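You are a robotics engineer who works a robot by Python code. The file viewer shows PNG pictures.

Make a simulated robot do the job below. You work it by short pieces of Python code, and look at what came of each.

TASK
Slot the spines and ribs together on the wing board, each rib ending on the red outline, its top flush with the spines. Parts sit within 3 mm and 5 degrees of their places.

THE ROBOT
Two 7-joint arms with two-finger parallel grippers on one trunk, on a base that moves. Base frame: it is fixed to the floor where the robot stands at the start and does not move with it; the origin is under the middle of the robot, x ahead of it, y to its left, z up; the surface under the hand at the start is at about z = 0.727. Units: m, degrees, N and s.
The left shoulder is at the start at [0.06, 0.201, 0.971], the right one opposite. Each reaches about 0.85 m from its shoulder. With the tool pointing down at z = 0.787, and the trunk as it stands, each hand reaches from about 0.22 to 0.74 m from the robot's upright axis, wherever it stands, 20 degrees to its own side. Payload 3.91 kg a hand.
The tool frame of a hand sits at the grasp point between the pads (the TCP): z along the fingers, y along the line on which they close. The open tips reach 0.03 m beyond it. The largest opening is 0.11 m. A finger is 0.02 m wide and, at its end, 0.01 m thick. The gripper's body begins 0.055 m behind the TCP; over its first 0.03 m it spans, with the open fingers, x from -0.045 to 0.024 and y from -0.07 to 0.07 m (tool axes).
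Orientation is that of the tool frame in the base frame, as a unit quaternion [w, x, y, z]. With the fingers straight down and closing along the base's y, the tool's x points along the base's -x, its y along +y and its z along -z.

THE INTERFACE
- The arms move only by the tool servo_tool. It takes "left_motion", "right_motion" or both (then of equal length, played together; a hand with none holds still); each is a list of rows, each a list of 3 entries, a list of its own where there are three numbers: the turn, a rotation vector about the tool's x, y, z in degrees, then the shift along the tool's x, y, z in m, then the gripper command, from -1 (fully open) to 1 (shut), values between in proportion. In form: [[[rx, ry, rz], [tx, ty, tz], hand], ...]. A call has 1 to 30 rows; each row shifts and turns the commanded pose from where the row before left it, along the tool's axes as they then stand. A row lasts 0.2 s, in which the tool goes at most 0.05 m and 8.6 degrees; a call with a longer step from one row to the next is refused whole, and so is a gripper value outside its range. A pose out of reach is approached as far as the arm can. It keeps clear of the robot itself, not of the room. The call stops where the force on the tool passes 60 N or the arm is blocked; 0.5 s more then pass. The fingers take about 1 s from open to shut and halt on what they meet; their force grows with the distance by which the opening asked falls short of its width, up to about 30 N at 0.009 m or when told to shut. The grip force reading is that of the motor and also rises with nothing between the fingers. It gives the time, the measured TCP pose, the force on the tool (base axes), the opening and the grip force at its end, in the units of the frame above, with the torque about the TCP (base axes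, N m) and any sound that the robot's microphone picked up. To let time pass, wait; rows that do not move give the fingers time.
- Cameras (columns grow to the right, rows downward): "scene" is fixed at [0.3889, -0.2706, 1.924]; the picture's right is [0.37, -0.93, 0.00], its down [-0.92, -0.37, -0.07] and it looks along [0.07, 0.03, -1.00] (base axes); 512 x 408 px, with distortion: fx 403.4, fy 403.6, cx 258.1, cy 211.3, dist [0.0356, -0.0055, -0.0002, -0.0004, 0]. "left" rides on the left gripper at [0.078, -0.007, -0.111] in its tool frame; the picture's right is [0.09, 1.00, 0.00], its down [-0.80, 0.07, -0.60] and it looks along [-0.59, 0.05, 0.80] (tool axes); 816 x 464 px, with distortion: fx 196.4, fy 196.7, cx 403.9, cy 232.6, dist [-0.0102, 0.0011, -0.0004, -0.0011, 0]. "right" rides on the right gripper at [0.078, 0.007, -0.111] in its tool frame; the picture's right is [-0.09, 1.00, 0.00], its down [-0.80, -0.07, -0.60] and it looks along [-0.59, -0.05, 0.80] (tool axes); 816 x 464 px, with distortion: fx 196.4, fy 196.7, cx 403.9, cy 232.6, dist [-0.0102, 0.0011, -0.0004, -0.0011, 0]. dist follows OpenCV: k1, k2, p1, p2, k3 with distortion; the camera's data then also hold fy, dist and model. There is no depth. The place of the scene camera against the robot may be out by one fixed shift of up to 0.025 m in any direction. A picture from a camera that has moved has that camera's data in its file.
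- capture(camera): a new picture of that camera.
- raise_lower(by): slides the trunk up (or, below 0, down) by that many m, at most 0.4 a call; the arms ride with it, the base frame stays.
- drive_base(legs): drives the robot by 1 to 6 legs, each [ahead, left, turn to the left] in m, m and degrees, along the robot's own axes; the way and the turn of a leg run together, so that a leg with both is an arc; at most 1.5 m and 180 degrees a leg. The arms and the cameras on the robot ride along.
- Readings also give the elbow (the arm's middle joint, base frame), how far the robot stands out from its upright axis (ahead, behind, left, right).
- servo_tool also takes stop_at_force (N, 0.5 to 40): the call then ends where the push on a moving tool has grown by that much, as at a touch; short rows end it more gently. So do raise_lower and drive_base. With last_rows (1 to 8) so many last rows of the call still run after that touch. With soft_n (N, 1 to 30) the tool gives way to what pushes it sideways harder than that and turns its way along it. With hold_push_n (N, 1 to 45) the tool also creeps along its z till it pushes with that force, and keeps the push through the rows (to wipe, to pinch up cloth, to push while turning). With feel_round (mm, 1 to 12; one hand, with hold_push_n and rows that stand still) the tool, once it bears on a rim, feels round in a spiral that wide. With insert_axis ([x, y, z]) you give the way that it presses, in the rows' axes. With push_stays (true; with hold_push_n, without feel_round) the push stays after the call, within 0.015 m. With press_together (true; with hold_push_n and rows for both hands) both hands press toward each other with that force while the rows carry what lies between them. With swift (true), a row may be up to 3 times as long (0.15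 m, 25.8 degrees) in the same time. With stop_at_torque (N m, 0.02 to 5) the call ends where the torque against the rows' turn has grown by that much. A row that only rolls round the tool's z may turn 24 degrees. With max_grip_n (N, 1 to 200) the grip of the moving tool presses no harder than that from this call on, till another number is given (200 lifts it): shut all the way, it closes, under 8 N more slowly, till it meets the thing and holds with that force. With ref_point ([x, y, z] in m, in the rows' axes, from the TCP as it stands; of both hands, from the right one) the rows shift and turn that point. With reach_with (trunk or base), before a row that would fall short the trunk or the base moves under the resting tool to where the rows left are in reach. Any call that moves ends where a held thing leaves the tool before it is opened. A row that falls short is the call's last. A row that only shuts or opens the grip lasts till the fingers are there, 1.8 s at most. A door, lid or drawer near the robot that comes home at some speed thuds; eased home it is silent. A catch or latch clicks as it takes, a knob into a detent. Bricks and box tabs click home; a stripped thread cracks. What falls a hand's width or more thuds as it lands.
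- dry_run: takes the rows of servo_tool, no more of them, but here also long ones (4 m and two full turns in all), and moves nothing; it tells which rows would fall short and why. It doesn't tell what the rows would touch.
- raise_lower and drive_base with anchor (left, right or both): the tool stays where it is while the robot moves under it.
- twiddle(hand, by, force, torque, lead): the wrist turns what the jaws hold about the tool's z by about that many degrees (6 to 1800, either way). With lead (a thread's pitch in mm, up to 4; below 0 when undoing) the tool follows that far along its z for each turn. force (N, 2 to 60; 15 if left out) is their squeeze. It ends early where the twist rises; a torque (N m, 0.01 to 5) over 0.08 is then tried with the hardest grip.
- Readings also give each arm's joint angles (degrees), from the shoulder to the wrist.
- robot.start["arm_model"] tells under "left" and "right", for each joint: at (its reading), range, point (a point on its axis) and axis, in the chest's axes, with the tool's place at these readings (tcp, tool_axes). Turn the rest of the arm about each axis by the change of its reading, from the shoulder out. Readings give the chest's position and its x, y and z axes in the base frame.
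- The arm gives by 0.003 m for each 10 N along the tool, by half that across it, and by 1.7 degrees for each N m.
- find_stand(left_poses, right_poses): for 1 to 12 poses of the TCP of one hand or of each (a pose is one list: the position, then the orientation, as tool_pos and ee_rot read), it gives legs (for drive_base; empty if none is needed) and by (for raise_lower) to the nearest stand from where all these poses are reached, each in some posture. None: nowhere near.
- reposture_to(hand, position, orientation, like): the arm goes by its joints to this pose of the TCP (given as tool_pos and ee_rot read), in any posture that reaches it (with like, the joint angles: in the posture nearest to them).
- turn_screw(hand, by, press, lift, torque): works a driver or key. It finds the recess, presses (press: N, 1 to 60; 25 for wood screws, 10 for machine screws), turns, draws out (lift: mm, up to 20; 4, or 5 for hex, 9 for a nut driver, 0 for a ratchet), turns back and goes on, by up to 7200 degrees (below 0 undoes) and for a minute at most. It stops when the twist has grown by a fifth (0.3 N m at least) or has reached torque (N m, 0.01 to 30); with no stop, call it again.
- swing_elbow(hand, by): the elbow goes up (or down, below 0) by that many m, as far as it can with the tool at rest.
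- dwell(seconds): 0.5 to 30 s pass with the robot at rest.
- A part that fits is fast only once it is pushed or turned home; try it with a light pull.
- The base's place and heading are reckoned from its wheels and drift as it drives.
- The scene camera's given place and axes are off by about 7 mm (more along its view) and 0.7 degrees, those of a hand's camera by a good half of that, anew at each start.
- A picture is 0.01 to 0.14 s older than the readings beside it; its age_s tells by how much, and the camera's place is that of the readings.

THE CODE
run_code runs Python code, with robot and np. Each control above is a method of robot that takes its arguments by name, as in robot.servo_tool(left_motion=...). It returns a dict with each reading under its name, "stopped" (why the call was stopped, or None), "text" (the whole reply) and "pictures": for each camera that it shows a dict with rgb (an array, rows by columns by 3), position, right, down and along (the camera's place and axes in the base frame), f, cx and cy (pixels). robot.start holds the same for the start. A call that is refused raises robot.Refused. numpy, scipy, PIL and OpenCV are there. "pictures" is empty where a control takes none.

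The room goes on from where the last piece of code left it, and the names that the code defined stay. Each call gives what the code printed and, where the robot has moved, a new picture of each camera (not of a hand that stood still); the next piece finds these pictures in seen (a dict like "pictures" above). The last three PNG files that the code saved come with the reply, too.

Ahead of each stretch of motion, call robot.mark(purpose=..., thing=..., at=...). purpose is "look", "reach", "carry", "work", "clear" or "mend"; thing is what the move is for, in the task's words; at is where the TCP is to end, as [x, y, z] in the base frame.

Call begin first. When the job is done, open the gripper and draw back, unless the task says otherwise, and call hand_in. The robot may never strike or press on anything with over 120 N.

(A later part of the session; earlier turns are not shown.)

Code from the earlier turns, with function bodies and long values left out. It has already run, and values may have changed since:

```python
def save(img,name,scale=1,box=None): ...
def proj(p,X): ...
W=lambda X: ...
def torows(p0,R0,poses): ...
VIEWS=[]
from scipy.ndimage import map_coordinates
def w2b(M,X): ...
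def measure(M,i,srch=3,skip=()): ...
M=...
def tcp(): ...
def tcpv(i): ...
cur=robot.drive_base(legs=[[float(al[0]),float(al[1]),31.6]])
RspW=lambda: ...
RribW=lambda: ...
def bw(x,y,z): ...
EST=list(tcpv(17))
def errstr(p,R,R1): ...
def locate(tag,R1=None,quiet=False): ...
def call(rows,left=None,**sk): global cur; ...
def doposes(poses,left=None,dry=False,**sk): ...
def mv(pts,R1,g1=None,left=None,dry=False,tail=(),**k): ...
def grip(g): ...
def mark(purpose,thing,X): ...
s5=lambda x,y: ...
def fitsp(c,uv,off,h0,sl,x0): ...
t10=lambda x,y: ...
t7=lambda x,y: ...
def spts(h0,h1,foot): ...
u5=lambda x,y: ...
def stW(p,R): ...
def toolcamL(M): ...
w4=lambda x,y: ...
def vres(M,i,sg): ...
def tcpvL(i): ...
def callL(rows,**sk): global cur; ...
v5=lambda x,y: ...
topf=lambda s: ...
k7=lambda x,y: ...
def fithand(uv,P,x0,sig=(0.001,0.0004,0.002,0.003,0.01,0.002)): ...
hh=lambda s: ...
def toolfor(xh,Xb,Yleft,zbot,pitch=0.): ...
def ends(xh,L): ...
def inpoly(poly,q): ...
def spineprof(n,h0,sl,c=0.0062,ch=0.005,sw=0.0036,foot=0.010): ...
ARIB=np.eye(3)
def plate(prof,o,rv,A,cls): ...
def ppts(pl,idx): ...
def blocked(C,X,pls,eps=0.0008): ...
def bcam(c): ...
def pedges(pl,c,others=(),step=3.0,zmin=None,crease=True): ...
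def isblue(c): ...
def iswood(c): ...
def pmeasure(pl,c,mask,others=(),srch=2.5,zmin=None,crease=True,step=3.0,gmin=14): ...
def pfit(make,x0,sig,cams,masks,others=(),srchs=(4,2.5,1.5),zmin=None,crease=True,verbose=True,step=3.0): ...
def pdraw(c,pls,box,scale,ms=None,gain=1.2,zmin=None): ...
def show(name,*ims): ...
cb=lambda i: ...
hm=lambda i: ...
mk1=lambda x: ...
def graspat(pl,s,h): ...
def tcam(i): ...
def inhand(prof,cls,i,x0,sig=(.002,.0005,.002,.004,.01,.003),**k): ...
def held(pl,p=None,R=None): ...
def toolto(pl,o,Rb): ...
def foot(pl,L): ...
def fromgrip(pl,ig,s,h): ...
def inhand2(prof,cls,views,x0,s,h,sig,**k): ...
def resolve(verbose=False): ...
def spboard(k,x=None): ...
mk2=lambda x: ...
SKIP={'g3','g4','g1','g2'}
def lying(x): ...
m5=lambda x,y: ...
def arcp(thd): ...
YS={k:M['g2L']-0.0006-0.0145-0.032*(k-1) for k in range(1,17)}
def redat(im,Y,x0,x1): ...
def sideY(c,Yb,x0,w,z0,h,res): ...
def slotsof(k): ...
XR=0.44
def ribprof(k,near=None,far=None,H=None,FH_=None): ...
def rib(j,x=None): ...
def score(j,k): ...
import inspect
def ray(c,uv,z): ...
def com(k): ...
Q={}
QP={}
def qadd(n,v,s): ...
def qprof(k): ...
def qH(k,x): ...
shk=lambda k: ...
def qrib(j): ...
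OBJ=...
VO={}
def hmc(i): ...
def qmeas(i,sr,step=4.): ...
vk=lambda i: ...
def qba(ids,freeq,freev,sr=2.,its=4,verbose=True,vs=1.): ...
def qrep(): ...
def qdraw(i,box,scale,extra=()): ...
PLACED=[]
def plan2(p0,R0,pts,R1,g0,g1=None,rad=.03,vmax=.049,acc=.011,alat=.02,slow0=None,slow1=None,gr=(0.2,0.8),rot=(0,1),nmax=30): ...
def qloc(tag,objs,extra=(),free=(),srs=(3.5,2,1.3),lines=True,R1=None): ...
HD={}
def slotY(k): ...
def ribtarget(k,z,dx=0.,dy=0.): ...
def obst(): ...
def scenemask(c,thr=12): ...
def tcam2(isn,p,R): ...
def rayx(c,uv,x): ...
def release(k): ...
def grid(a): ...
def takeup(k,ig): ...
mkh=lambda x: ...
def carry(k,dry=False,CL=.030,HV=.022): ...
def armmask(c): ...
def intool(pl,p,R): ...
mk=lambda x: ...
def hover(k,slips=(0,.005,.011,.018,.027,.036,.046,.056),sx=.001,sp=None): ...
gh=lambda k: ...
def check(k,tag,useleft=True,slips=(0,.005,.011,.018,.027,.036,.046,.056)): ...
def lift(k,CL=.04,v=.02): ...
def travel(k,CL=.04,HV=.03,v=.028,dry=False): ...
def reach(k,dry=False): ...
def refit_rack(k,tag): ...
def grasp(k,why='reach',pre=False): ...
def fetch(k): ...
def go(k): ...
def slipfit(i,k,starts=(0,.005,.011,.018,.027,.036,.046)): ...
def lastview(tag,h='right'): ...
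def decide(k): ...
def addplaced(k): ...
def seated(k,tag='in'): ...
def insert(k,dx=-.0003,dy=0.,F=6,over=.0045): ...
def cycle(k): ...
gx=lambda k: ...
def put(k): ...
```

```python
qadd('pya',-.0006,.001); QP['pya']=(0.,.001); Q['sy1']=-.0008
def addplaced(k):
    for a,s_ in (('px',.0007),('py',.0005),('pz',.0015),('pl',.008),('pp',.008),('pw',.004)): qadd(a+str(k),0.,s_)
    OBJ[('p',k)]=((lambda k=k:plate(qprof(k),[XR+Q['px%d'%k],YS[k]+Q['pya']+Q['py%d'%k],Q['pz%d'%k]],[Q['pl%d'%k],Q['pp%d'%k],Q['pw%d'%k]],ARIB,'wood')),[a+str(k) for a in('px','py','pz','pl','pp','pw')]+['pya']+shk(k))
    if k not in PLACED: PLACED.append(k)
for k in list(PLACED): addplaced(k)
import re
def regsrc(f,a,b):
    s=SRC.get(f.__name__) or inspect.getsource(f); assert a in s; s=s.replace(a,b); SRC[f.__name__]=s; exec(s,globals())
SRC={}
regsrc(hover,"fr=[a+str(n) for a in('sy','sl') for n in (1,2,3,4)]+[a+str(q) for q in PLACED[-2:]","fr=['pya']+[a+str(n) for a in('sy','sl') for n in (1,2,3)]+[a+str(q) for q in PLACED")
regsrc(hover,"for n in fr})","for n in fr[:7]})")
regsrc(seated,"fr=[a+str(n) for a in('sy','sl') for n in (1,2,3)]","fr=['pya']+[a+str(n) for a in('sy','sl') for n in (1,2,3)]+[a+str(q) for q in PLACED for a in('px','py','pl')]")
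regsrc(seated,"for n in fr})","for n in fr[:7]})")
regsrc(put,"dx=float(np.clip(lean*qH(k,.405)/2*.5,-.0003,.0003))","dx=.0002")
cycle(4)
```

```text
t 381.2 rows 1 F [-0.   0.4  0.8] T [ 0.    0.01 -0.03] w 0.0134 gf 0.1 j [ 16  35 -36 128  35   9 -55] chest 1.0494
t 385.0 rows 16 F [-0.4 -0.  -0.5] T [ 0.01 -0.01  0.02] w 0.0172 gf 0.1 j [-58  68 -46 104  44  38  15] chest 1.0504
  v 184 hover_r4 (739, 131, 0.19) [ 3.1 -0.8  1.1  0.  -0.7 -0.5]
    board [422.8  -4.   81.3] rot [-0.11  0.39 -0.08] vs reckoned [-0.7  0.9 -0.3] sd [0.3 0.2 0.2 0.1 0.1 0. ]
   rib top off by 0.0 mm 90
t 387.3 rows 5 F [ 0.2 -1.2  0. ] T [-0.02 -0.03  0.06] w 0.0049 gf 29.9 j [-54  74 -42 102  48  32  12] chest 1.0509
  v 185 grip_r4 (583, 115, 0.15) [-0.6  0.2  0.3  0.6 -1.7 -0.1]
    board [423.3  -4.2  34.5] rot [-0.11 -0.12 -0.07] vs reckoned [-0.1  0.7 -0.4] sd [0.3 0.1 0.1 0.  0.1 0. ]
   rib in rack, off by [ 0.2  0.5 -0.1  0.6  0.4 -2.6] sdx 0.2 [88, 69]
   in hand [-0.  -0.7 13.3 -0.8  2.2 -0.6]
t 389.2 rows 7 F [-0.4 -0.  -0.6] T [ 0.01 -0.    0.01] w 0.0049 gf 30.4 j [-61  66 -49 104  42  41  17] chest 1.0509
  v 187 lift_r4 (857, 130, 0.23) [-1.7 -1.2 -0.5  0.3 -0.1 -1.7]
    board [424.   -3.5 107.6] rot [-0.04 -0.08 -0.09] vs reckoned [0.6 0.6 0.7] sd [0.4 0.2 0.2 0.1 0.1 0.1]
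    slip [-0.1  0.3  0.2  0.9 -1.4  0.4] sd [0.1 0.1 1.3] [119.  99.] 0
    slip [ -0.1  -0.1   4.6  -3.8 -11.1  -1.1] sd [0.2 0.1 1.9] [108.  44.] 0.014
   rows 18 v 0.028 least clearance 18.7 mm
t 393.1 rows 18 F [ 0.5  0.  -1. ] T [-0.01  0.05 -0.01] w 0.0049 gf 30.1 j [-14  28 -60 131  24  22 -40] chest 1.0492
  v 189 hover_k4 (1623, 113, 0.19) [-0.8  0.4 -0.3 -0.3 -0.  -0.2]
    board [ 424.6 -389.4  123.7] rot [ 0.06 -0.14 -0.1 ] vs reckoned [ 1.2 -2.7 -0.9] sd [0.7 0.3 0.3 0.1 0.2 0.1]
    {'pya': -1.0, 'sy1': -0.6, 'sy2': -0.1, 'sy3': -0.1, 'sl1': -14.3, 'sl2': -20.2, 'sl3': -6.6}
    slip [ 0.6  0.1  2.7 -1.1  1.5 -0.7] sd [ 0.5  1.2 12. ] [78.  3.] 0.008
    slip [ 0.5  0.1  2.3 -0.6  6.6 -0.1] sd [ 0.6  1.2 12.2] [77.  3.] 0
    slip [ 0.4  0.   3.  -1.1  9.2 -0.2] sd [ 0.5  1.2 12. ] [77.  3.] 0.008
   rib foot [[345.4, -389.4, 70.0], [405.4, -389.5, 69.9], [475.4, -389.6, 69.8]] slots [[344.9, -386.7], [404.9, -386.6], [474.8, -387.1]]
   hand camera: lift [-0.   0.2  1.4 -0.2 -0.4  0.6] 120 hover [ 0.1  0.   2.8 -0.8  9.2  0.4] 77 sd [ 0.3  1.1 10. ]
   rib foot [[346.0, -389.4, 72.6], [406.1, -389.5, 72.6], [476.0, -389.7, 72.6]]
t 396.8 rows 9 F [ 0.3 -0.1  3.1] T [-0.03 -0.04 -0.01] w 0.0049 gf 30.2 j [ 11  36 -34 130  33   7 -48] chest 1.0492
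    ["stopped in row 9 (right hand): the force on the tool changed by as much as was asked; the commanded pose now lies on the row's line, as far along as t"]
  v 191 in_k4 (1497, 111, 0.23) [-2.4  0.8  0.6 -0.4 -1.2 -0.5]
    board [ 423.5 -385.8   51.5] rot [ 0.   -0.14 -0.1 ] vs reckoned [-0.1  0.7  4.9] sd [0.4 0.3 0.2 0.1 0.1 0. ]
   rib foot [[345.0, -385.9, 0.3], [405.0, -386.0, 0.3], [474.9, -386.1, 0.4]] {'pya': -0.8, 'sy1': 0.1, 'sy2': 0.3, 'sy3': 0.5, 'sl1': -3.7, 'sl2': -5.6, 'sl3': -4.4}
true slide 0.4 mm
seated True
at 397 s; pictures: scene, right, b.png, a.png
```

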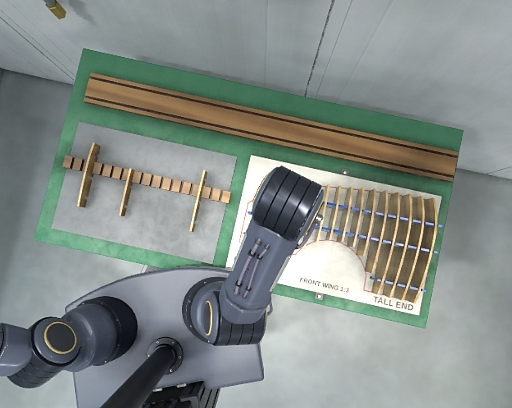

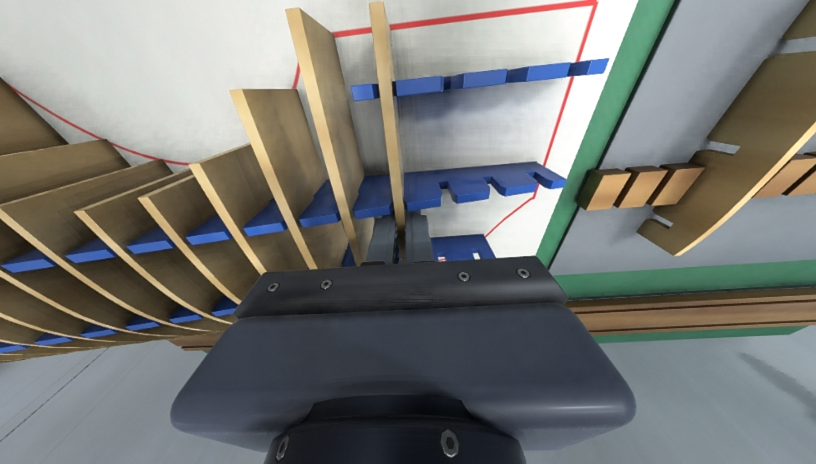

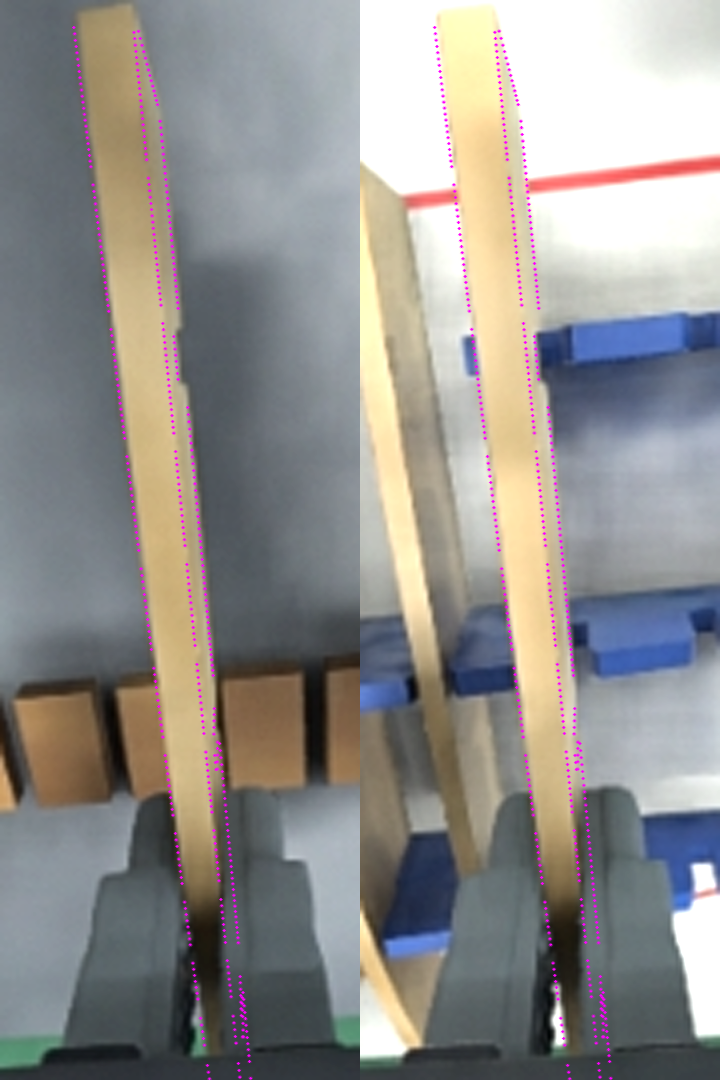

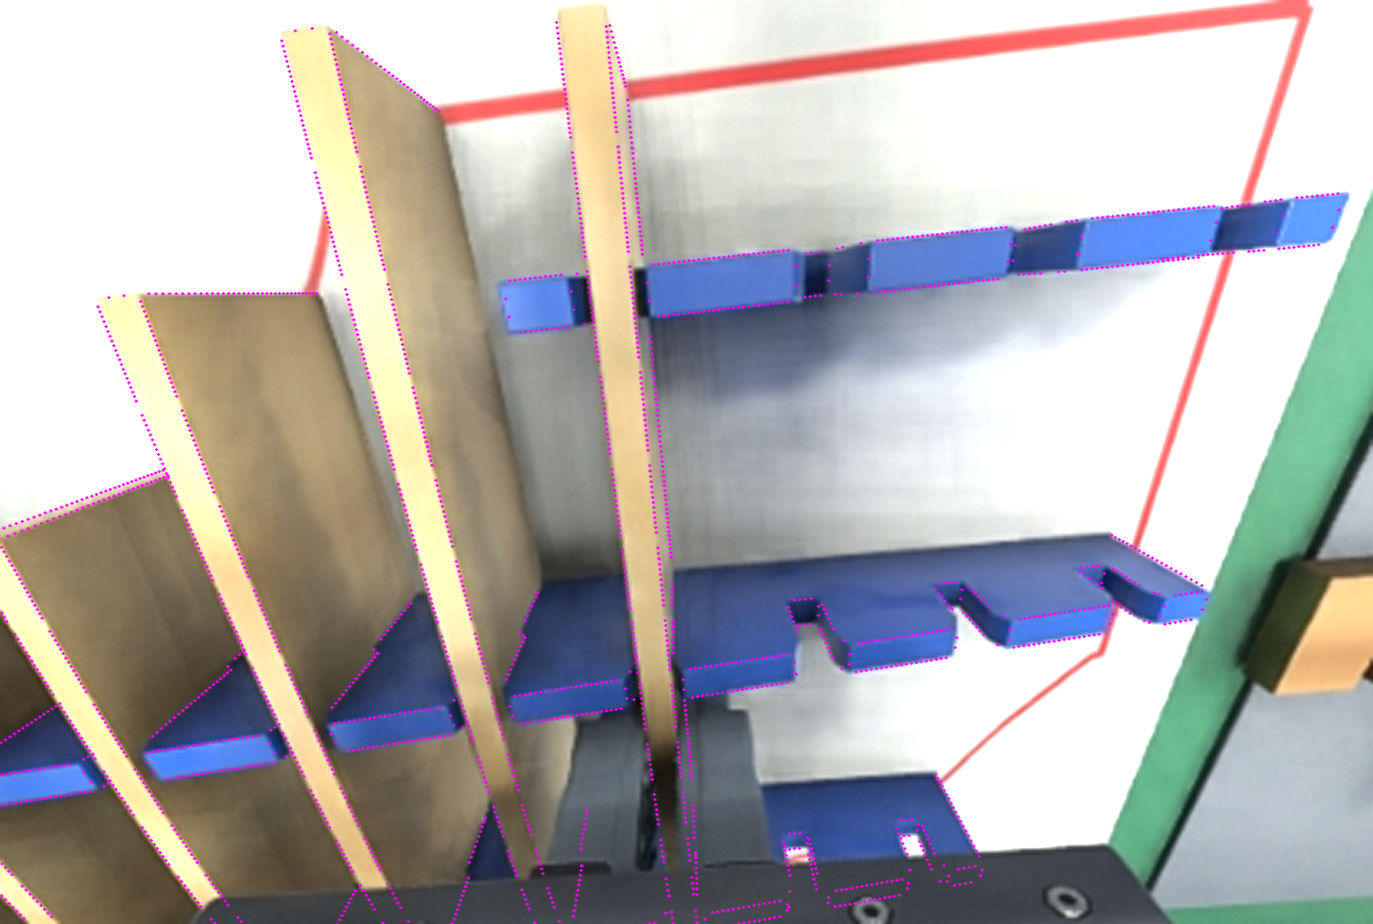

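```python
def endrow(i,pl):
    c=tcam(i); P=pl['prof']; a=P[-1]; b=P[-2]; d=(a-b)/np.linalg.norm(a-b); t=np.arange(-.004,.004,.0001)
    out=[]
    for n in(-.0012,0,.0012):
        q=a+t[:,None]*d; uv=proj(c,np.stack([q[:,0],np.full(len(t),n),q[:,1]],1)@pl['R'].T+pl['o']); ok=uv[:,1]>=0
        col=np.stack([map_coordinates(c['rgb'][...,k].astype(float),[uv[ok,1],uv[ok,0]],order=1) for k in range(3)],1); s=col[:,0]-col[:,2]
        h=s[0]*.5; m=np.where(s<h)[0]; out.append(t[m[0]] if len(m) else np.nan)
    return np.round(np.array(out)*1e3,1),uv[40].round(1)
print('rib 4',endrow(187,mkh(HD['x0'])),endrow(189,HD['pl']),endrow(191,HD['pl']))
regsrc(grasp,"sp=SPO if pl['o'][1]<0.06 or len(RACK)<6 else []","sp=SPO+[('p',q) for q in PLACED]")
regsrc(reach,"XXX","XXX") if False else None
def upto(k,CL=.028,HV=.02):
    release(k+1); reach(k); grasp(k); lift(k,CL)
    if cur['stopped']: return False
    il=check(k,'lift',slips=(0,.006,.014)); sl=HD['chk']-HD['x0']; print('   end',endrow(il,mkh(HD['x0'])))
    if not(abs(sl[2])<.004 and abs(sl[0])<.002): return False
    travel(k,CL,HV)
    if cur['stopped']: return False
    i=hover(k,slips=(0,.008)); r=decide(k); print('   end',endrow(i,HD['pl'])); return r
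upto(3)
```

```text
rib 4 (array([-0.1, -0.1, -0.1]), array([377.8,   0.9])) (array([-0., -0., -0.]), array([378. ,   0.9])) (array([-0., -0., -0.]), array([378. ,   0.9]))
t 397.7 rows 1 F [0.2 0.2 0.4] T [-0.02 -0.03  0.  ] w 0.0133 gf 0.1 j [ 11  37 -34 130  33   7 -48] chest 1.0492
t 402.5 rows 19 F [-0.3 -0.  -0.3] T [ 0.01 -0.01  0.01] w 0.0172 gf 0.0 j [-58  90 -48  54  40  64  46] chest 1.0498
  v 192 hover_r3 (291, 60, 0.24) [-1.3 -2.8 -1.3  1.5 -0.3 -0.1]
    board [425.1 207.1  77.2] rot [-0.33  0.05 -0.13] vs reckoned [1.6 1.4 0.7] sd [0.8 0.4 0.4 0.1 0.2 0.2]
   rib top off by -0.1 mm 116
t 404.4 rows 5 F [-0.  -0.1  0.2] T [0.02 0.01 0.  ] w 0.0052 gf 30.1 j [-56  94 -46  53  41  60  46] chest 1.0498
  v 193 grip_r3 (205, 38, 0.13) [-0.6 -1.8 -1.1  1.4 -0.9 -0.1]
    board [423.6 205.9  33.8] rot [-0.06  0.35 -0.09] vs reckoned [ 0.4  0.2 -1. ] sd [0.8 0.6 0.5 0.2 0.2 0.2]
   rib in rack, off by [ 1.1  0.1 -0.4  1.7 -0.6 -0.9] sdx 0.3 [127, 40]
   in hand [ 0.3 -0.2 15.1 -1.  -6.1 -0.6]
t 406.1 rows 7 F [ 0.4  0.3 -0.6] T [ 0.   -0.03  0.  ] w 0.0052 gf 30.0 j [-59  87 -48  55  39  66  46] chest 1.0494
  v 195 lift_r3 (249, 73, 0.17) [-0.9 -2.8 -0.6  1.8 -1.2  0.6]
    board [423.8 204.9 105.3] rot [-0.1   0.25 -0.18] vs reckoned [ 0.2 -1.1 -0.9] sd [0.6 0.6 0.5 0.1 0.2 0.3]
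    slip [-0.   0.4 -0.2  3.4 -5.6 -1.7] sd [0.2 0.3 4.1] [102.  49.] 0.006
    slip [-0.   0.3 -0.2  3.4 -5.5 -1.5] sd [0.2 0.3 4.1] [100.  48.] 0
   end (array([-0.3, -0.4, -0.3]), array([378.9,   3.6]))
   rows 24 v 0.028 least clearance 18.3 mm
t 412.1 rows 24 F [ 0.6  0.4 -0.4] T [ 0.    0.   -0.05] w 0.0052 gf 29.6 j [-17  31 -57 132  27  20 -35] chest 1.0499
  v 197 hover_k3 (1629, 100, 0.2) [-0.5 -1.2  0.8  0.7 -1.1 -0. ]
    board [ 425.4 -355.6  116.5] rot [ 0.23  0.12 -0.06] vs reckoned [ 1.5 -1.6 -2.6] sd [0.8 0.4 0.3 0.2 0.2 0.1]
    {'pya': -0.3, 'sy1': 0.2, 'sy2': 0.6, 'sy3': 0.6, 'sl1': -0.5, 'sl2': -1.9, 'sl3': -3.9}
    slip [ 0.7 -0.   5.1 -1.  13.5 -0.5] sd [ 0.5  1.4 14.2] [90.  0.] 0.008
    slip [ 0.9 -0.   4.7 -1.2  4.6 -1.2] sd [ 0.6  1.4 14.2] [89.  0.] 0.008
    slip [ 0.5  0.   4.3 -0.7  9.3 -0.5] sd [ 0.6  1.4 14.3] [88.  0.] 0
   rib foot [[345.4, -355.6, 61.7], [405.5, -355.6, 61.1], [475.4, -355.7, 60.4]] slots [[344.9, -353.9], [404.9, -353.9], [474.8, -354.3]]
   hand camera: lift [ 0.  -0.1  5.  -0.9 -0.8 -0.7] 119 hover [ 0.2  0.1  3.  -0.9 -4.  -1.2] 89 sd [0.3 1.  7.7]
   rib foot [[346.6, -355.6, 65.6], [406.6, -355.6, 65.9], [476.6, -355.7, 66.2]]
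   end (array([-0.3, -0.3, -0.3]), array([378.7,   3.7]))
at 412 s; pictures: scene, right, a.png, b.png
```

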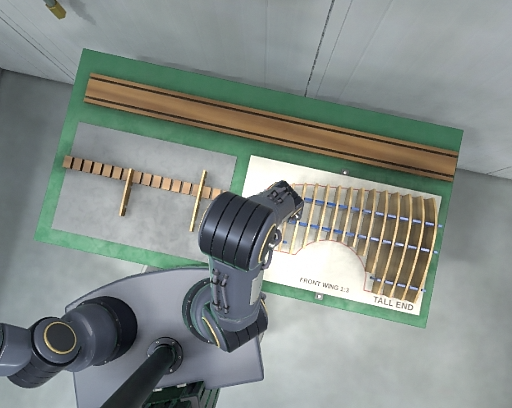

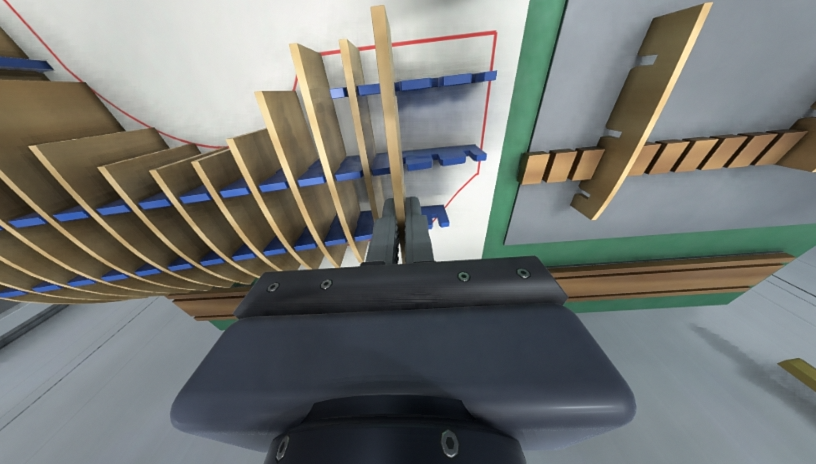

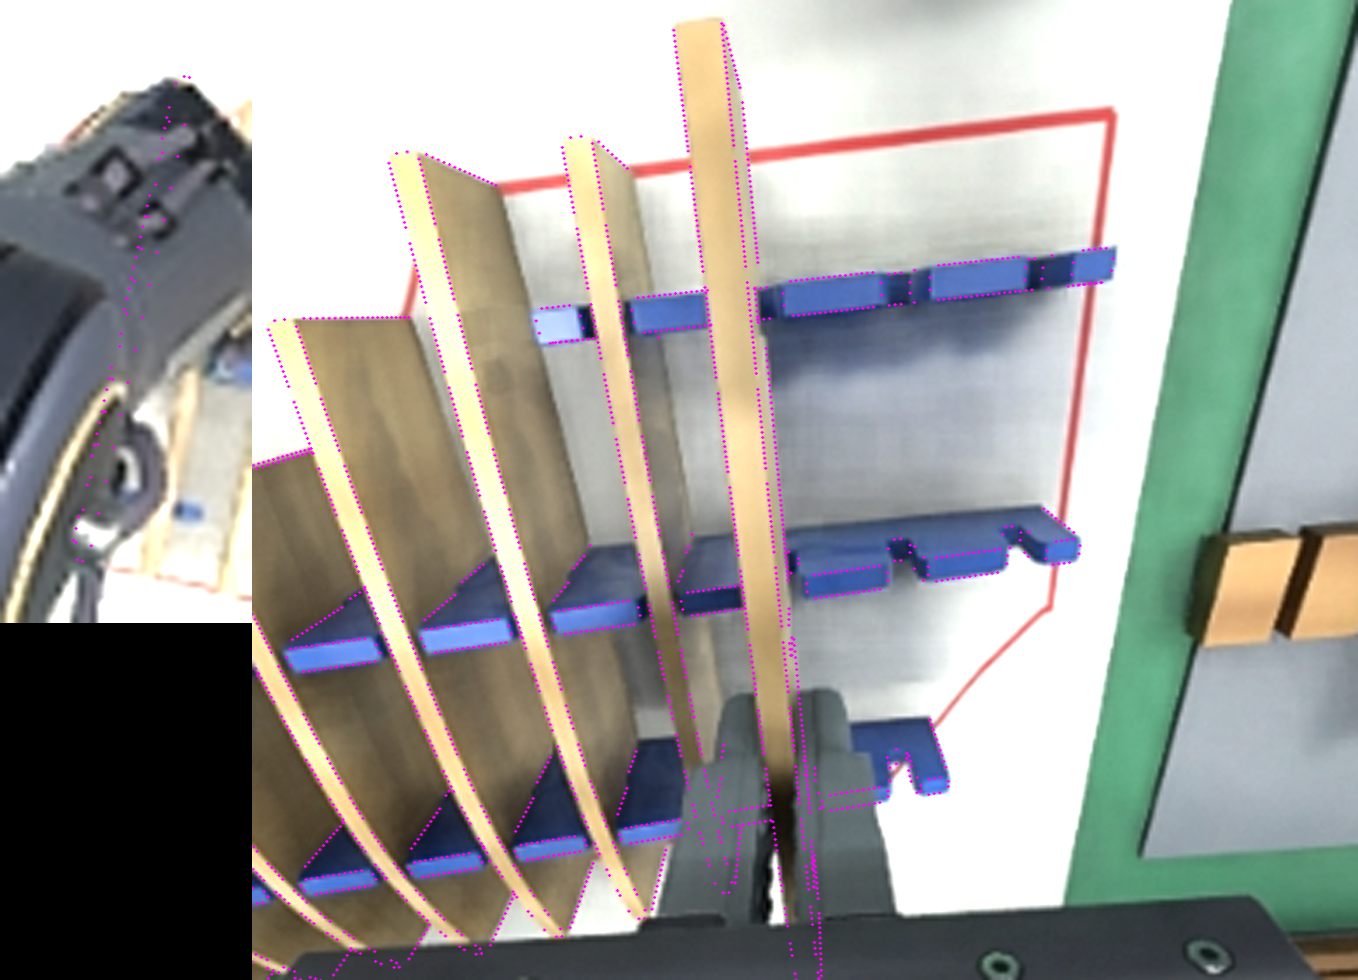

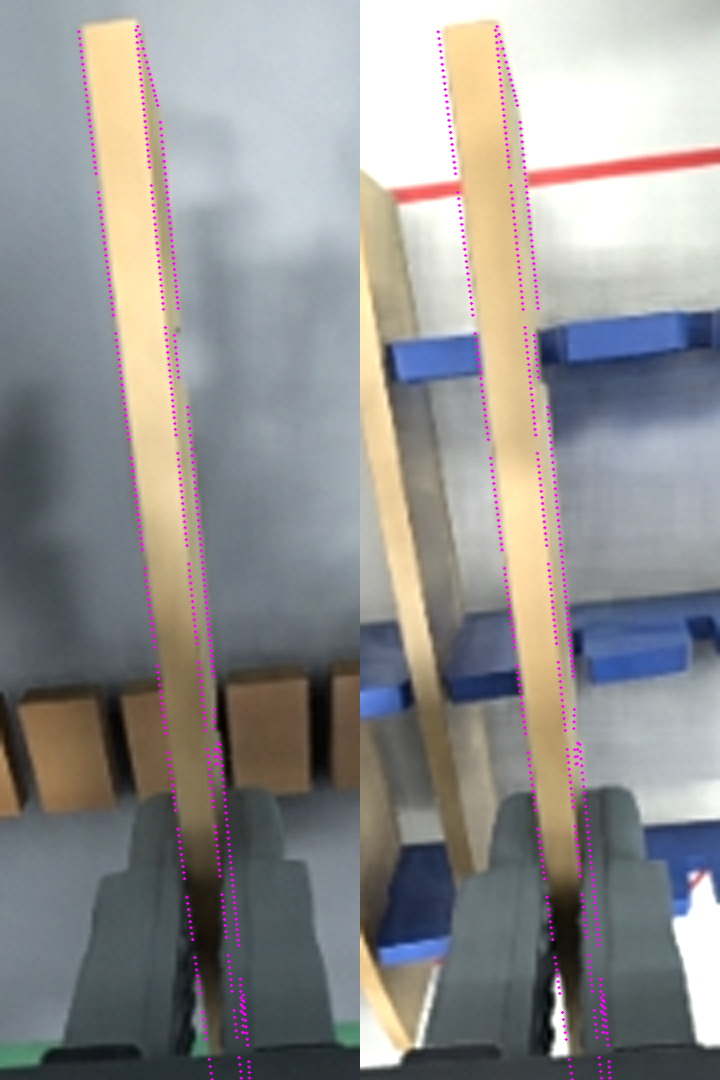

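```python
regsrc(put,"dx=.0002","dx=-.0001")
r=put(3); print('seated',r)
if r:
    save(VIEWS[-1]['pic']['rgb'],'c.png',1.5)
    print(upto(2))
```

```text
t 415.6 rows 9 F [0.1 0.9 3.4] T [ 0.02  0.19 -0.06] w 0.0052 gf 29.7 j [  6  38 -34 131  34   6 -43] chest 1.0498
    ["stopped in row 9 (right hand): the force on the tool changed by as much as was asked; the commanded pose now lies on the row's line, as far along as t"]
  v 199 in_k3 (1505, 108, 0.21) [-1.2  0.2  1.5 -0.1 -1.3 -1. ]
    board [ 423.4 -354.5   51.5] rot [ 0.29  0.15 -0.1 ] vs reckoned [-0.4 -0.4  5.6] sd [0.4 0.4 0.3 0.1 0.1 0.1]
   rib foot [[344.5, -354.5, 0.8], [404.6, -354.5, 1.0], [474.5, -354.6, 1.2]] {'pya': -0.7, 'sy1': -0.1, 'sy2': 0.5, 'sy3': 0.4, 'sl1': -0.7, 'sl2': -2.8, 'sl3': -1.4}
true slide 1.1 mm
seated True
t 416.4 rows 1 F [-0.6  0.3 -0.3] T [-0.01 -0.03  0.01] w 0.0132 gf 0.1 j [  5  38 -34 131  34   6 -42] chest 1.0499
t 419.3 rows 12 F [-0.5 -1.   0.1] T [-0.01 -0.03 -0.01] w 0.0162 gf 0.1 j [-45  58 -43 120  44  23  -3] chest 1.0498
  v 200 hover_r2 (605, 108, 0.22) [-1.1 -0.4 -0.9  0.1 -1.1 -1.1]
    board [ 424.5 -123.5   71.3] rot [-0.21  0.25 -0.19] vs reckoned [ 1.   1.5 -0.3] sd [0.4 0.2 0.2 0.1 0.1 0.1]
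   rib top off by -0.3 mm 112
t 421.2 rows 5 F [ 0.4 -0.8  1.7] T [-0.02 -0.04 -0.02] w 0.005 gf 30.5 j [-38  61 -35 119  47  16  -7] chest 1.0498
  v 201 grip_r2 (786, 114, 0.36) [-1.8  2.1  0.6  0.3 -0.9  0. ]
    board [ 423.9 -125.9   34.7] rot [ 0.25  0.03 -0.1 ] vs reckoned [-0.1 -0.8 -0.1] sd [0.3 0.2 0.2 0.1 0.1 0. ]
   rib in rack, off by [-0.3 -0.7 -0.4  5.7 -1.3 -0.8] sdx 0.2 [118, 79]
   in hand [-0.1  0.8 18.5  3.1 -0.6 -1.9]
t 422.7 rows 6 F [-0.3 -0.6  0.1] T [ 0.01 -0.01 -0.01] w 0.005 gf 29.9 j [-48  55 -46 122  41  26  -1] chest 1.0498
  v 203 lift_r2 (1079, 104, 0.4) [-1.6  0.9  2.6 -1.  -0.9 -0. ]
    board [ 423.5 -126.    92.4] rot [ 0.33 -0.04 -0.07] vs reckoned [-0.5 -0.1 -0.6] sd [0.4 0.2 0.2 0.1 0.1 0.1]
    slip [ 0.1  0.2  0.8 -0.8 -1.1 -1.4] sd [0.2 0.1 3.1] [126.  48.] 0
    slip [-0.1 -0.   3.9 -3.2  6.  -1.3] sd [0.2 0.2 4.4] [122.  29.] 0.006
   end (array([0.8, 0.8, 0.7]), array([380. ,   7.3]))
   rows 11 v 0.028 least clearance 18.8 mm
t 425.2 rows 11 F [ 0.7 -0.4 -0.1] T [ 0.01 -0.01 -0.02] w 0.005 gf 29.8 j [-24  33 -56 134  28  19 -28] chest 1.0477
  v 205 hover_k2 (1674, 86, 0.19) [-1.4  1.  -1.6  1.5 -0.2 -0.5]
    board [ 423.9 -321.2  116.3] rot [-0.21 -0.1  -0.1 ] vs reckoned [0.5 0.8 1.4] sd [0.9 0.5 0.3 0.1 0.2 0.1]
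    {'pya': -0.2, 'sy1': 0.2, 'sy2': 0.7, 'sy3': 0.5, 'sl1': -1.0, 'sl2': -3.0, 'sl3': -2.2}
    slip [ 1.5 -0.   4.1 -2.4 11.1 -2. ] sd [ 0.3  1.4 13.8] [92.  0.] 0
    slip [ 1.2 -0.1  5.  -2.7 16.8 -1.6] sd [ 0.6  1.5 15.2] [88.  0.] 0.008
    slip [ 1.  -0.1  5.8 -2.3 27.8 -1. ] sd [ 0.6  1.5 16. ] [84.  0.] 0.008
   rib foot [[343.7, -321.7, 61.6], [403.7, -321.7, 61.1], [473.6, -321.6, 60.4]] slots [[344.9, -322.0], [404.9, -321.8], [474.8, -322.3]]
   hand camera: lift [ 0.3  0.2  1.5 -0.9  2.  -1.2] 130 hover [ 0.2 -0.2  6.7 -2.7 45.3  0.5] 85 sd [ 0.3  1.6 14.8]
   SLID [-0.1 -0.3  5.2 -1.8 43.3  1.7]
   rib foot [[344.3, -321.6, 63.0], [404.3, -321.7, 60.5], [474.1, -321.8, 57.7]]
   end (array([1.3, 1.3, 1.3]), array([380.1,   9. ]))
False
at 425 s; pictures: scene, right, c.png, a.png, b.png
```

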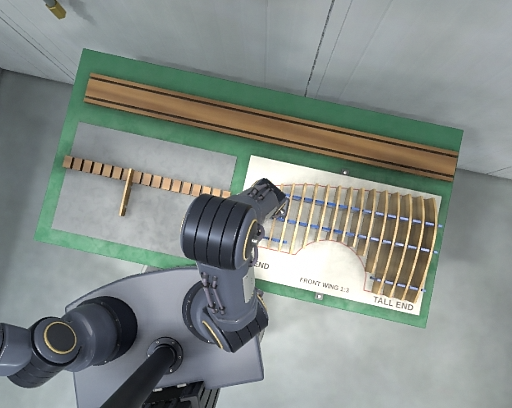

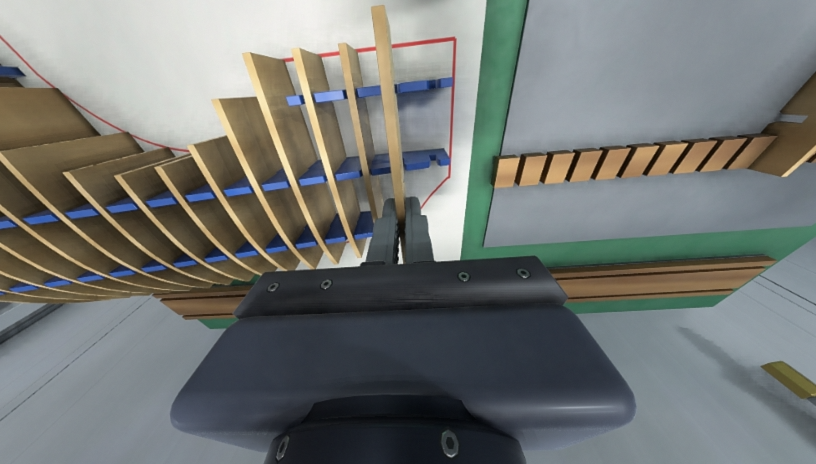

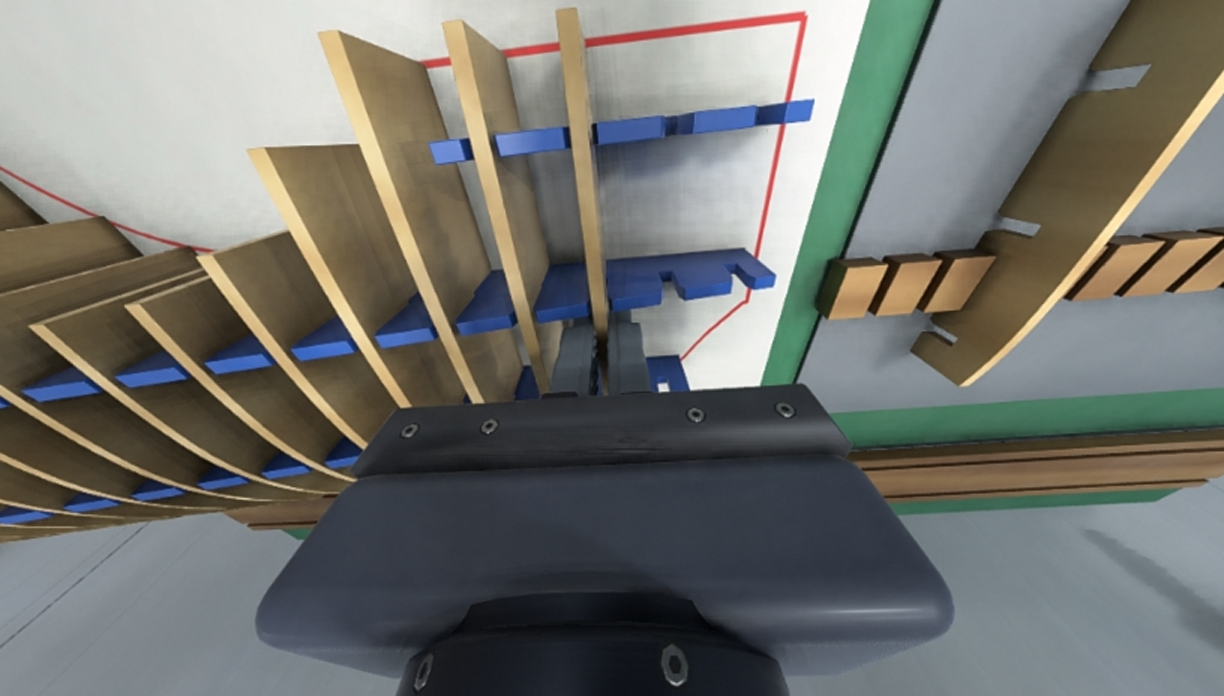

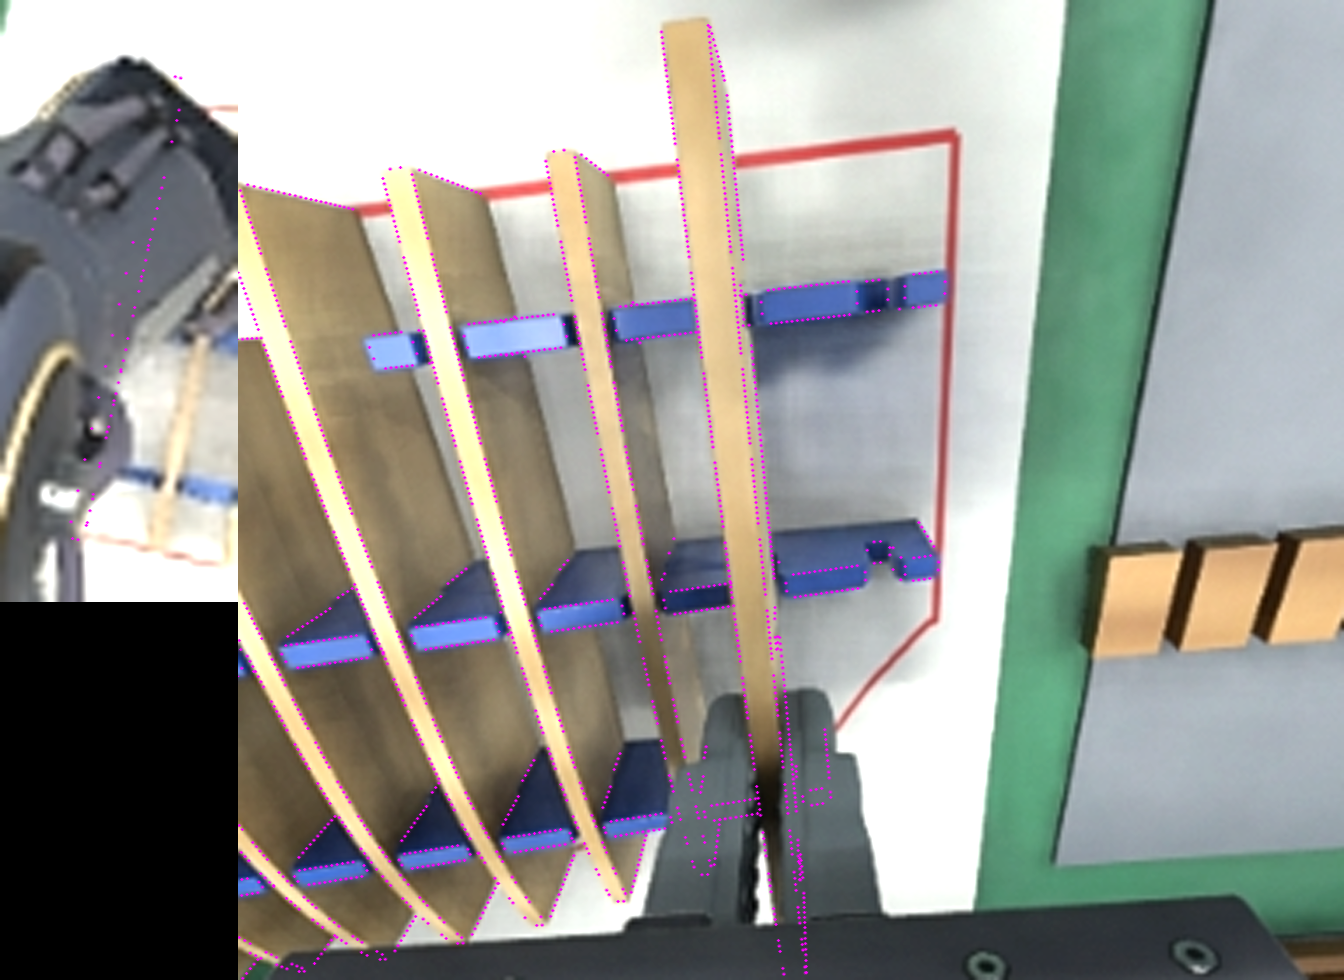

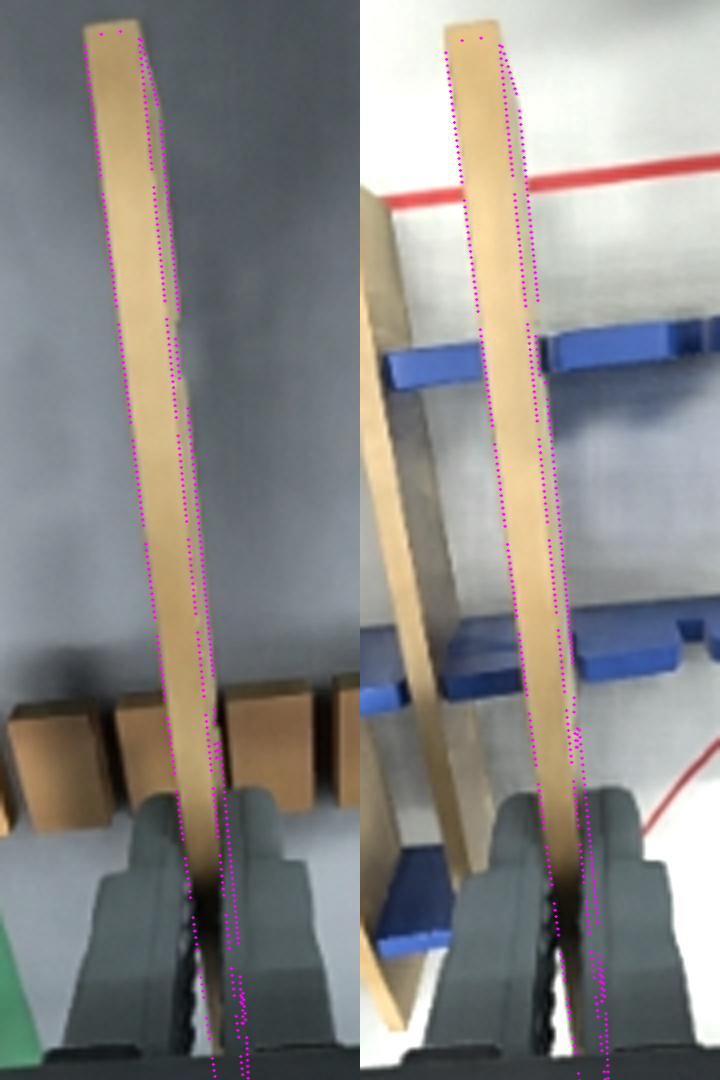

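```python
x=HD['x0'].copy(); x[0]+=.0006; x[[1,3,5]]=[-.0002,-.001,-.001]; HD['x']=x; HD['pl']=mkh(x)
print(endrow(205,HD['pl']))
r=put(2); print('seated',r)
R1=RribW()
print(gx(1),gh(1),qH(1,gx(1)))
doposes([(bw(.4235,-.322,.1),R1,0),(bw(.384,.085,.08),R1,0),(bw(.384,.085,.024),R1,0),(bw(.384,.085,.095),R1,0),(bw(.384,-.1,.095),R1,0),(bw(.384,-.2,.1),R1,0),(bw(.384,-.29,.105),R1,0),(bw(.384,-.29,.036),R1,0)],dry=True)
```

```text
(array([0.2, 0.2, 0.2]), array([379.7,   5.3]))
t 428.8 rows 9 F [-0.1  1.5  2.8] T [0.09 0.24 0.04] w 0.005 gf 29.7 j [ -1  40 -34 132  34   5 -35] chest 1.0477
    ["stopped in row 9 (right hand): the force on the tool changed by as much as was asked; the commanded pose now lies on the row's line, as far along as t"]
  v 207 in_k2 (1254, 93, 0.23) [ 2.  -1.6 -0.1  0.7 -1.2 -0.2]
    board [ 424.2 -323.2   52.2] rot [-0.12 -0.07 -0.07] vs reckoned [ 0.3 -1.   5.4] sd [0.5 0.4 0.3 0.1 0.1 0.1]
   rib foot [[345.1, -323.5, 0.7], [405.2, -323.5, 0.8], [475.1, -323.5, 1.0]] {'pya': 1.3, 'sy1': -1.8, 'sy2': -0.6, 'sy3': 0.5, 'sl1': 10.1, 'sl2': 2.3, 'sl3': 2.7}
true slide 0.9 mm
seated True
0.384 0.0515 0.03775518987406552
right hand would fall short: row 8 (row 8: the arm would meet the robot's body; short by 0.01 m and 0.0 degrees; the last pose is in reach with the trunk moved by -0.05 m; with reach_with the robot looks for a place from which the rows are in reach)
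at 429 s; pictures: scene, right, a.png
```

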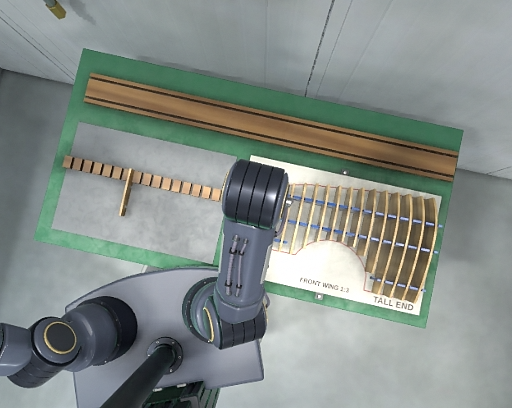

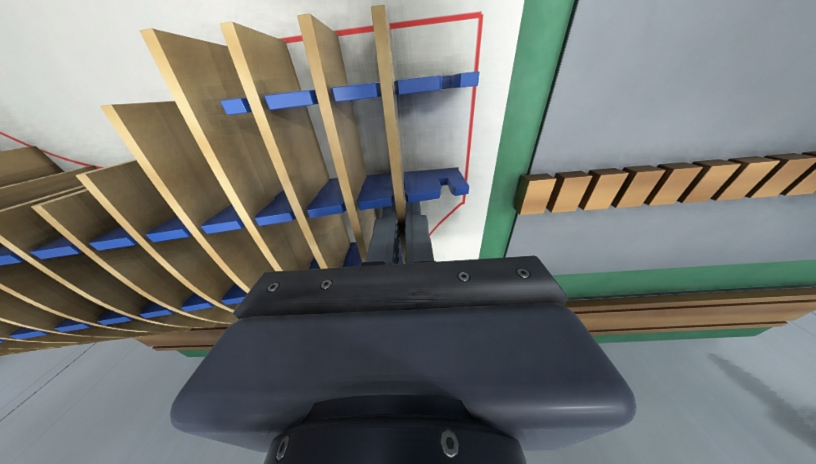

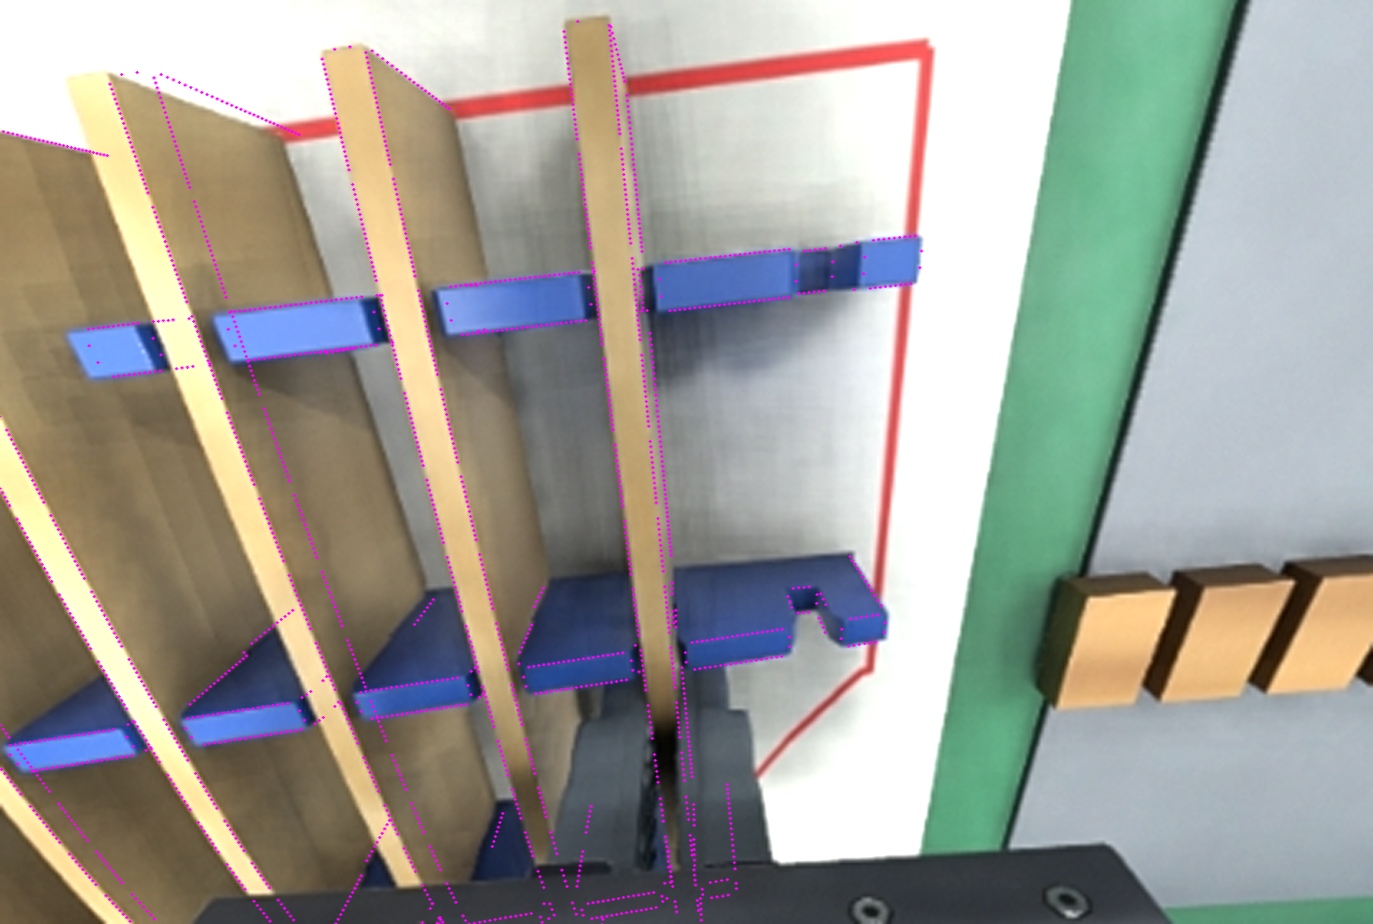

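```python
for k in list(PLACED): addplaced(k)
Q['pya']=-.0006
for n,v in (('sy1',-.0006),('sy2',-.0002),('sy3',0.),('sl1',0.),('sl2',0.),('sl3',0.)): Q[n]=v
i=207
fr=['pya']+[a+str(n) for a in('sy','sl') for n in (1,2,3)]+[a+str(q) for q in PLACED for a in('px','py','pl')]
for sr in (2,1.5,1.2): measure(M,i,2.5,skip=SKIP); qmeas(i,sr); qba([i],fr,[i],sr,verbose=sr<1.3)
print({n:round(Q[n]*1e3,1) for n in fr[:7]},[(q,round(Q['py%d'%q]*1e3,1)) for q in PLACED]); EST[:]=tcpv(i); print(errstr(*EST,RribW()))
show('a.png',pdraw(cb(i),[OBJ[o][0]() for o in VO[i]]+[held(HD['pl'])],(130,0,546,280),3.3,zmin=0))
for X,h in ((.386,.044),(.386,.048),(.386,.052),(.4235,.048)):
    print(X,h,end=' '); doposes([(bw(.4235,-.322,.1),R1,0),(bw(X,.085,.08),R1,0),(bw(X,.085,h-.0166),R1,0),(bw(X,.085,.095),R1,0),(bw(X,-.1,.095),R1,0),(bw(X,-.2,.1),R1,0),(bw(X,-.29,.105),R1,0),(bw(X,-.29,h-.005),R1,0)],dry=True)
```

```text
v 207 in_k2 (1547, 93, 0.21) [ 2.8 -1.7 -0.3  0.8 -1.3  0. ]
{'pya': -0.9, 'sy1': -0.8, 'sy2': -0.3, 'sy3': -0.4, 'sl1': 4.6, 'sl2': 0.2, 'sl3': 1.6} [(16, 0.0), (15, -0.0), (14, -0.0), (13, 0.0), (12, 0.1), (11, 0.5), (10, 1.3), (9, -0.9), (8, -0.8), (7, -0.8), (6, -0.5), (5, -0.0), (4, 0.4), (3, 0.6)]
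board [ 424.2 -323.1   51.9] rot [-0.12 -0.03 -0.06]
0.386 0.044 right hand would fall short: row 8 (row 8: the arm would meet the robot's body; short by 0.004 m and 0.0 degrees; the last pose is in reach with the trunk moved by -0.05 m; with reach_with the robot looks for a place from which the rows are in reach)
0.386 0.048 every row is in reach
0.386 0.052 every row is in reach
0.4235 0.048 every row is in reach
at 429 s; pictures: scene, a.png
```

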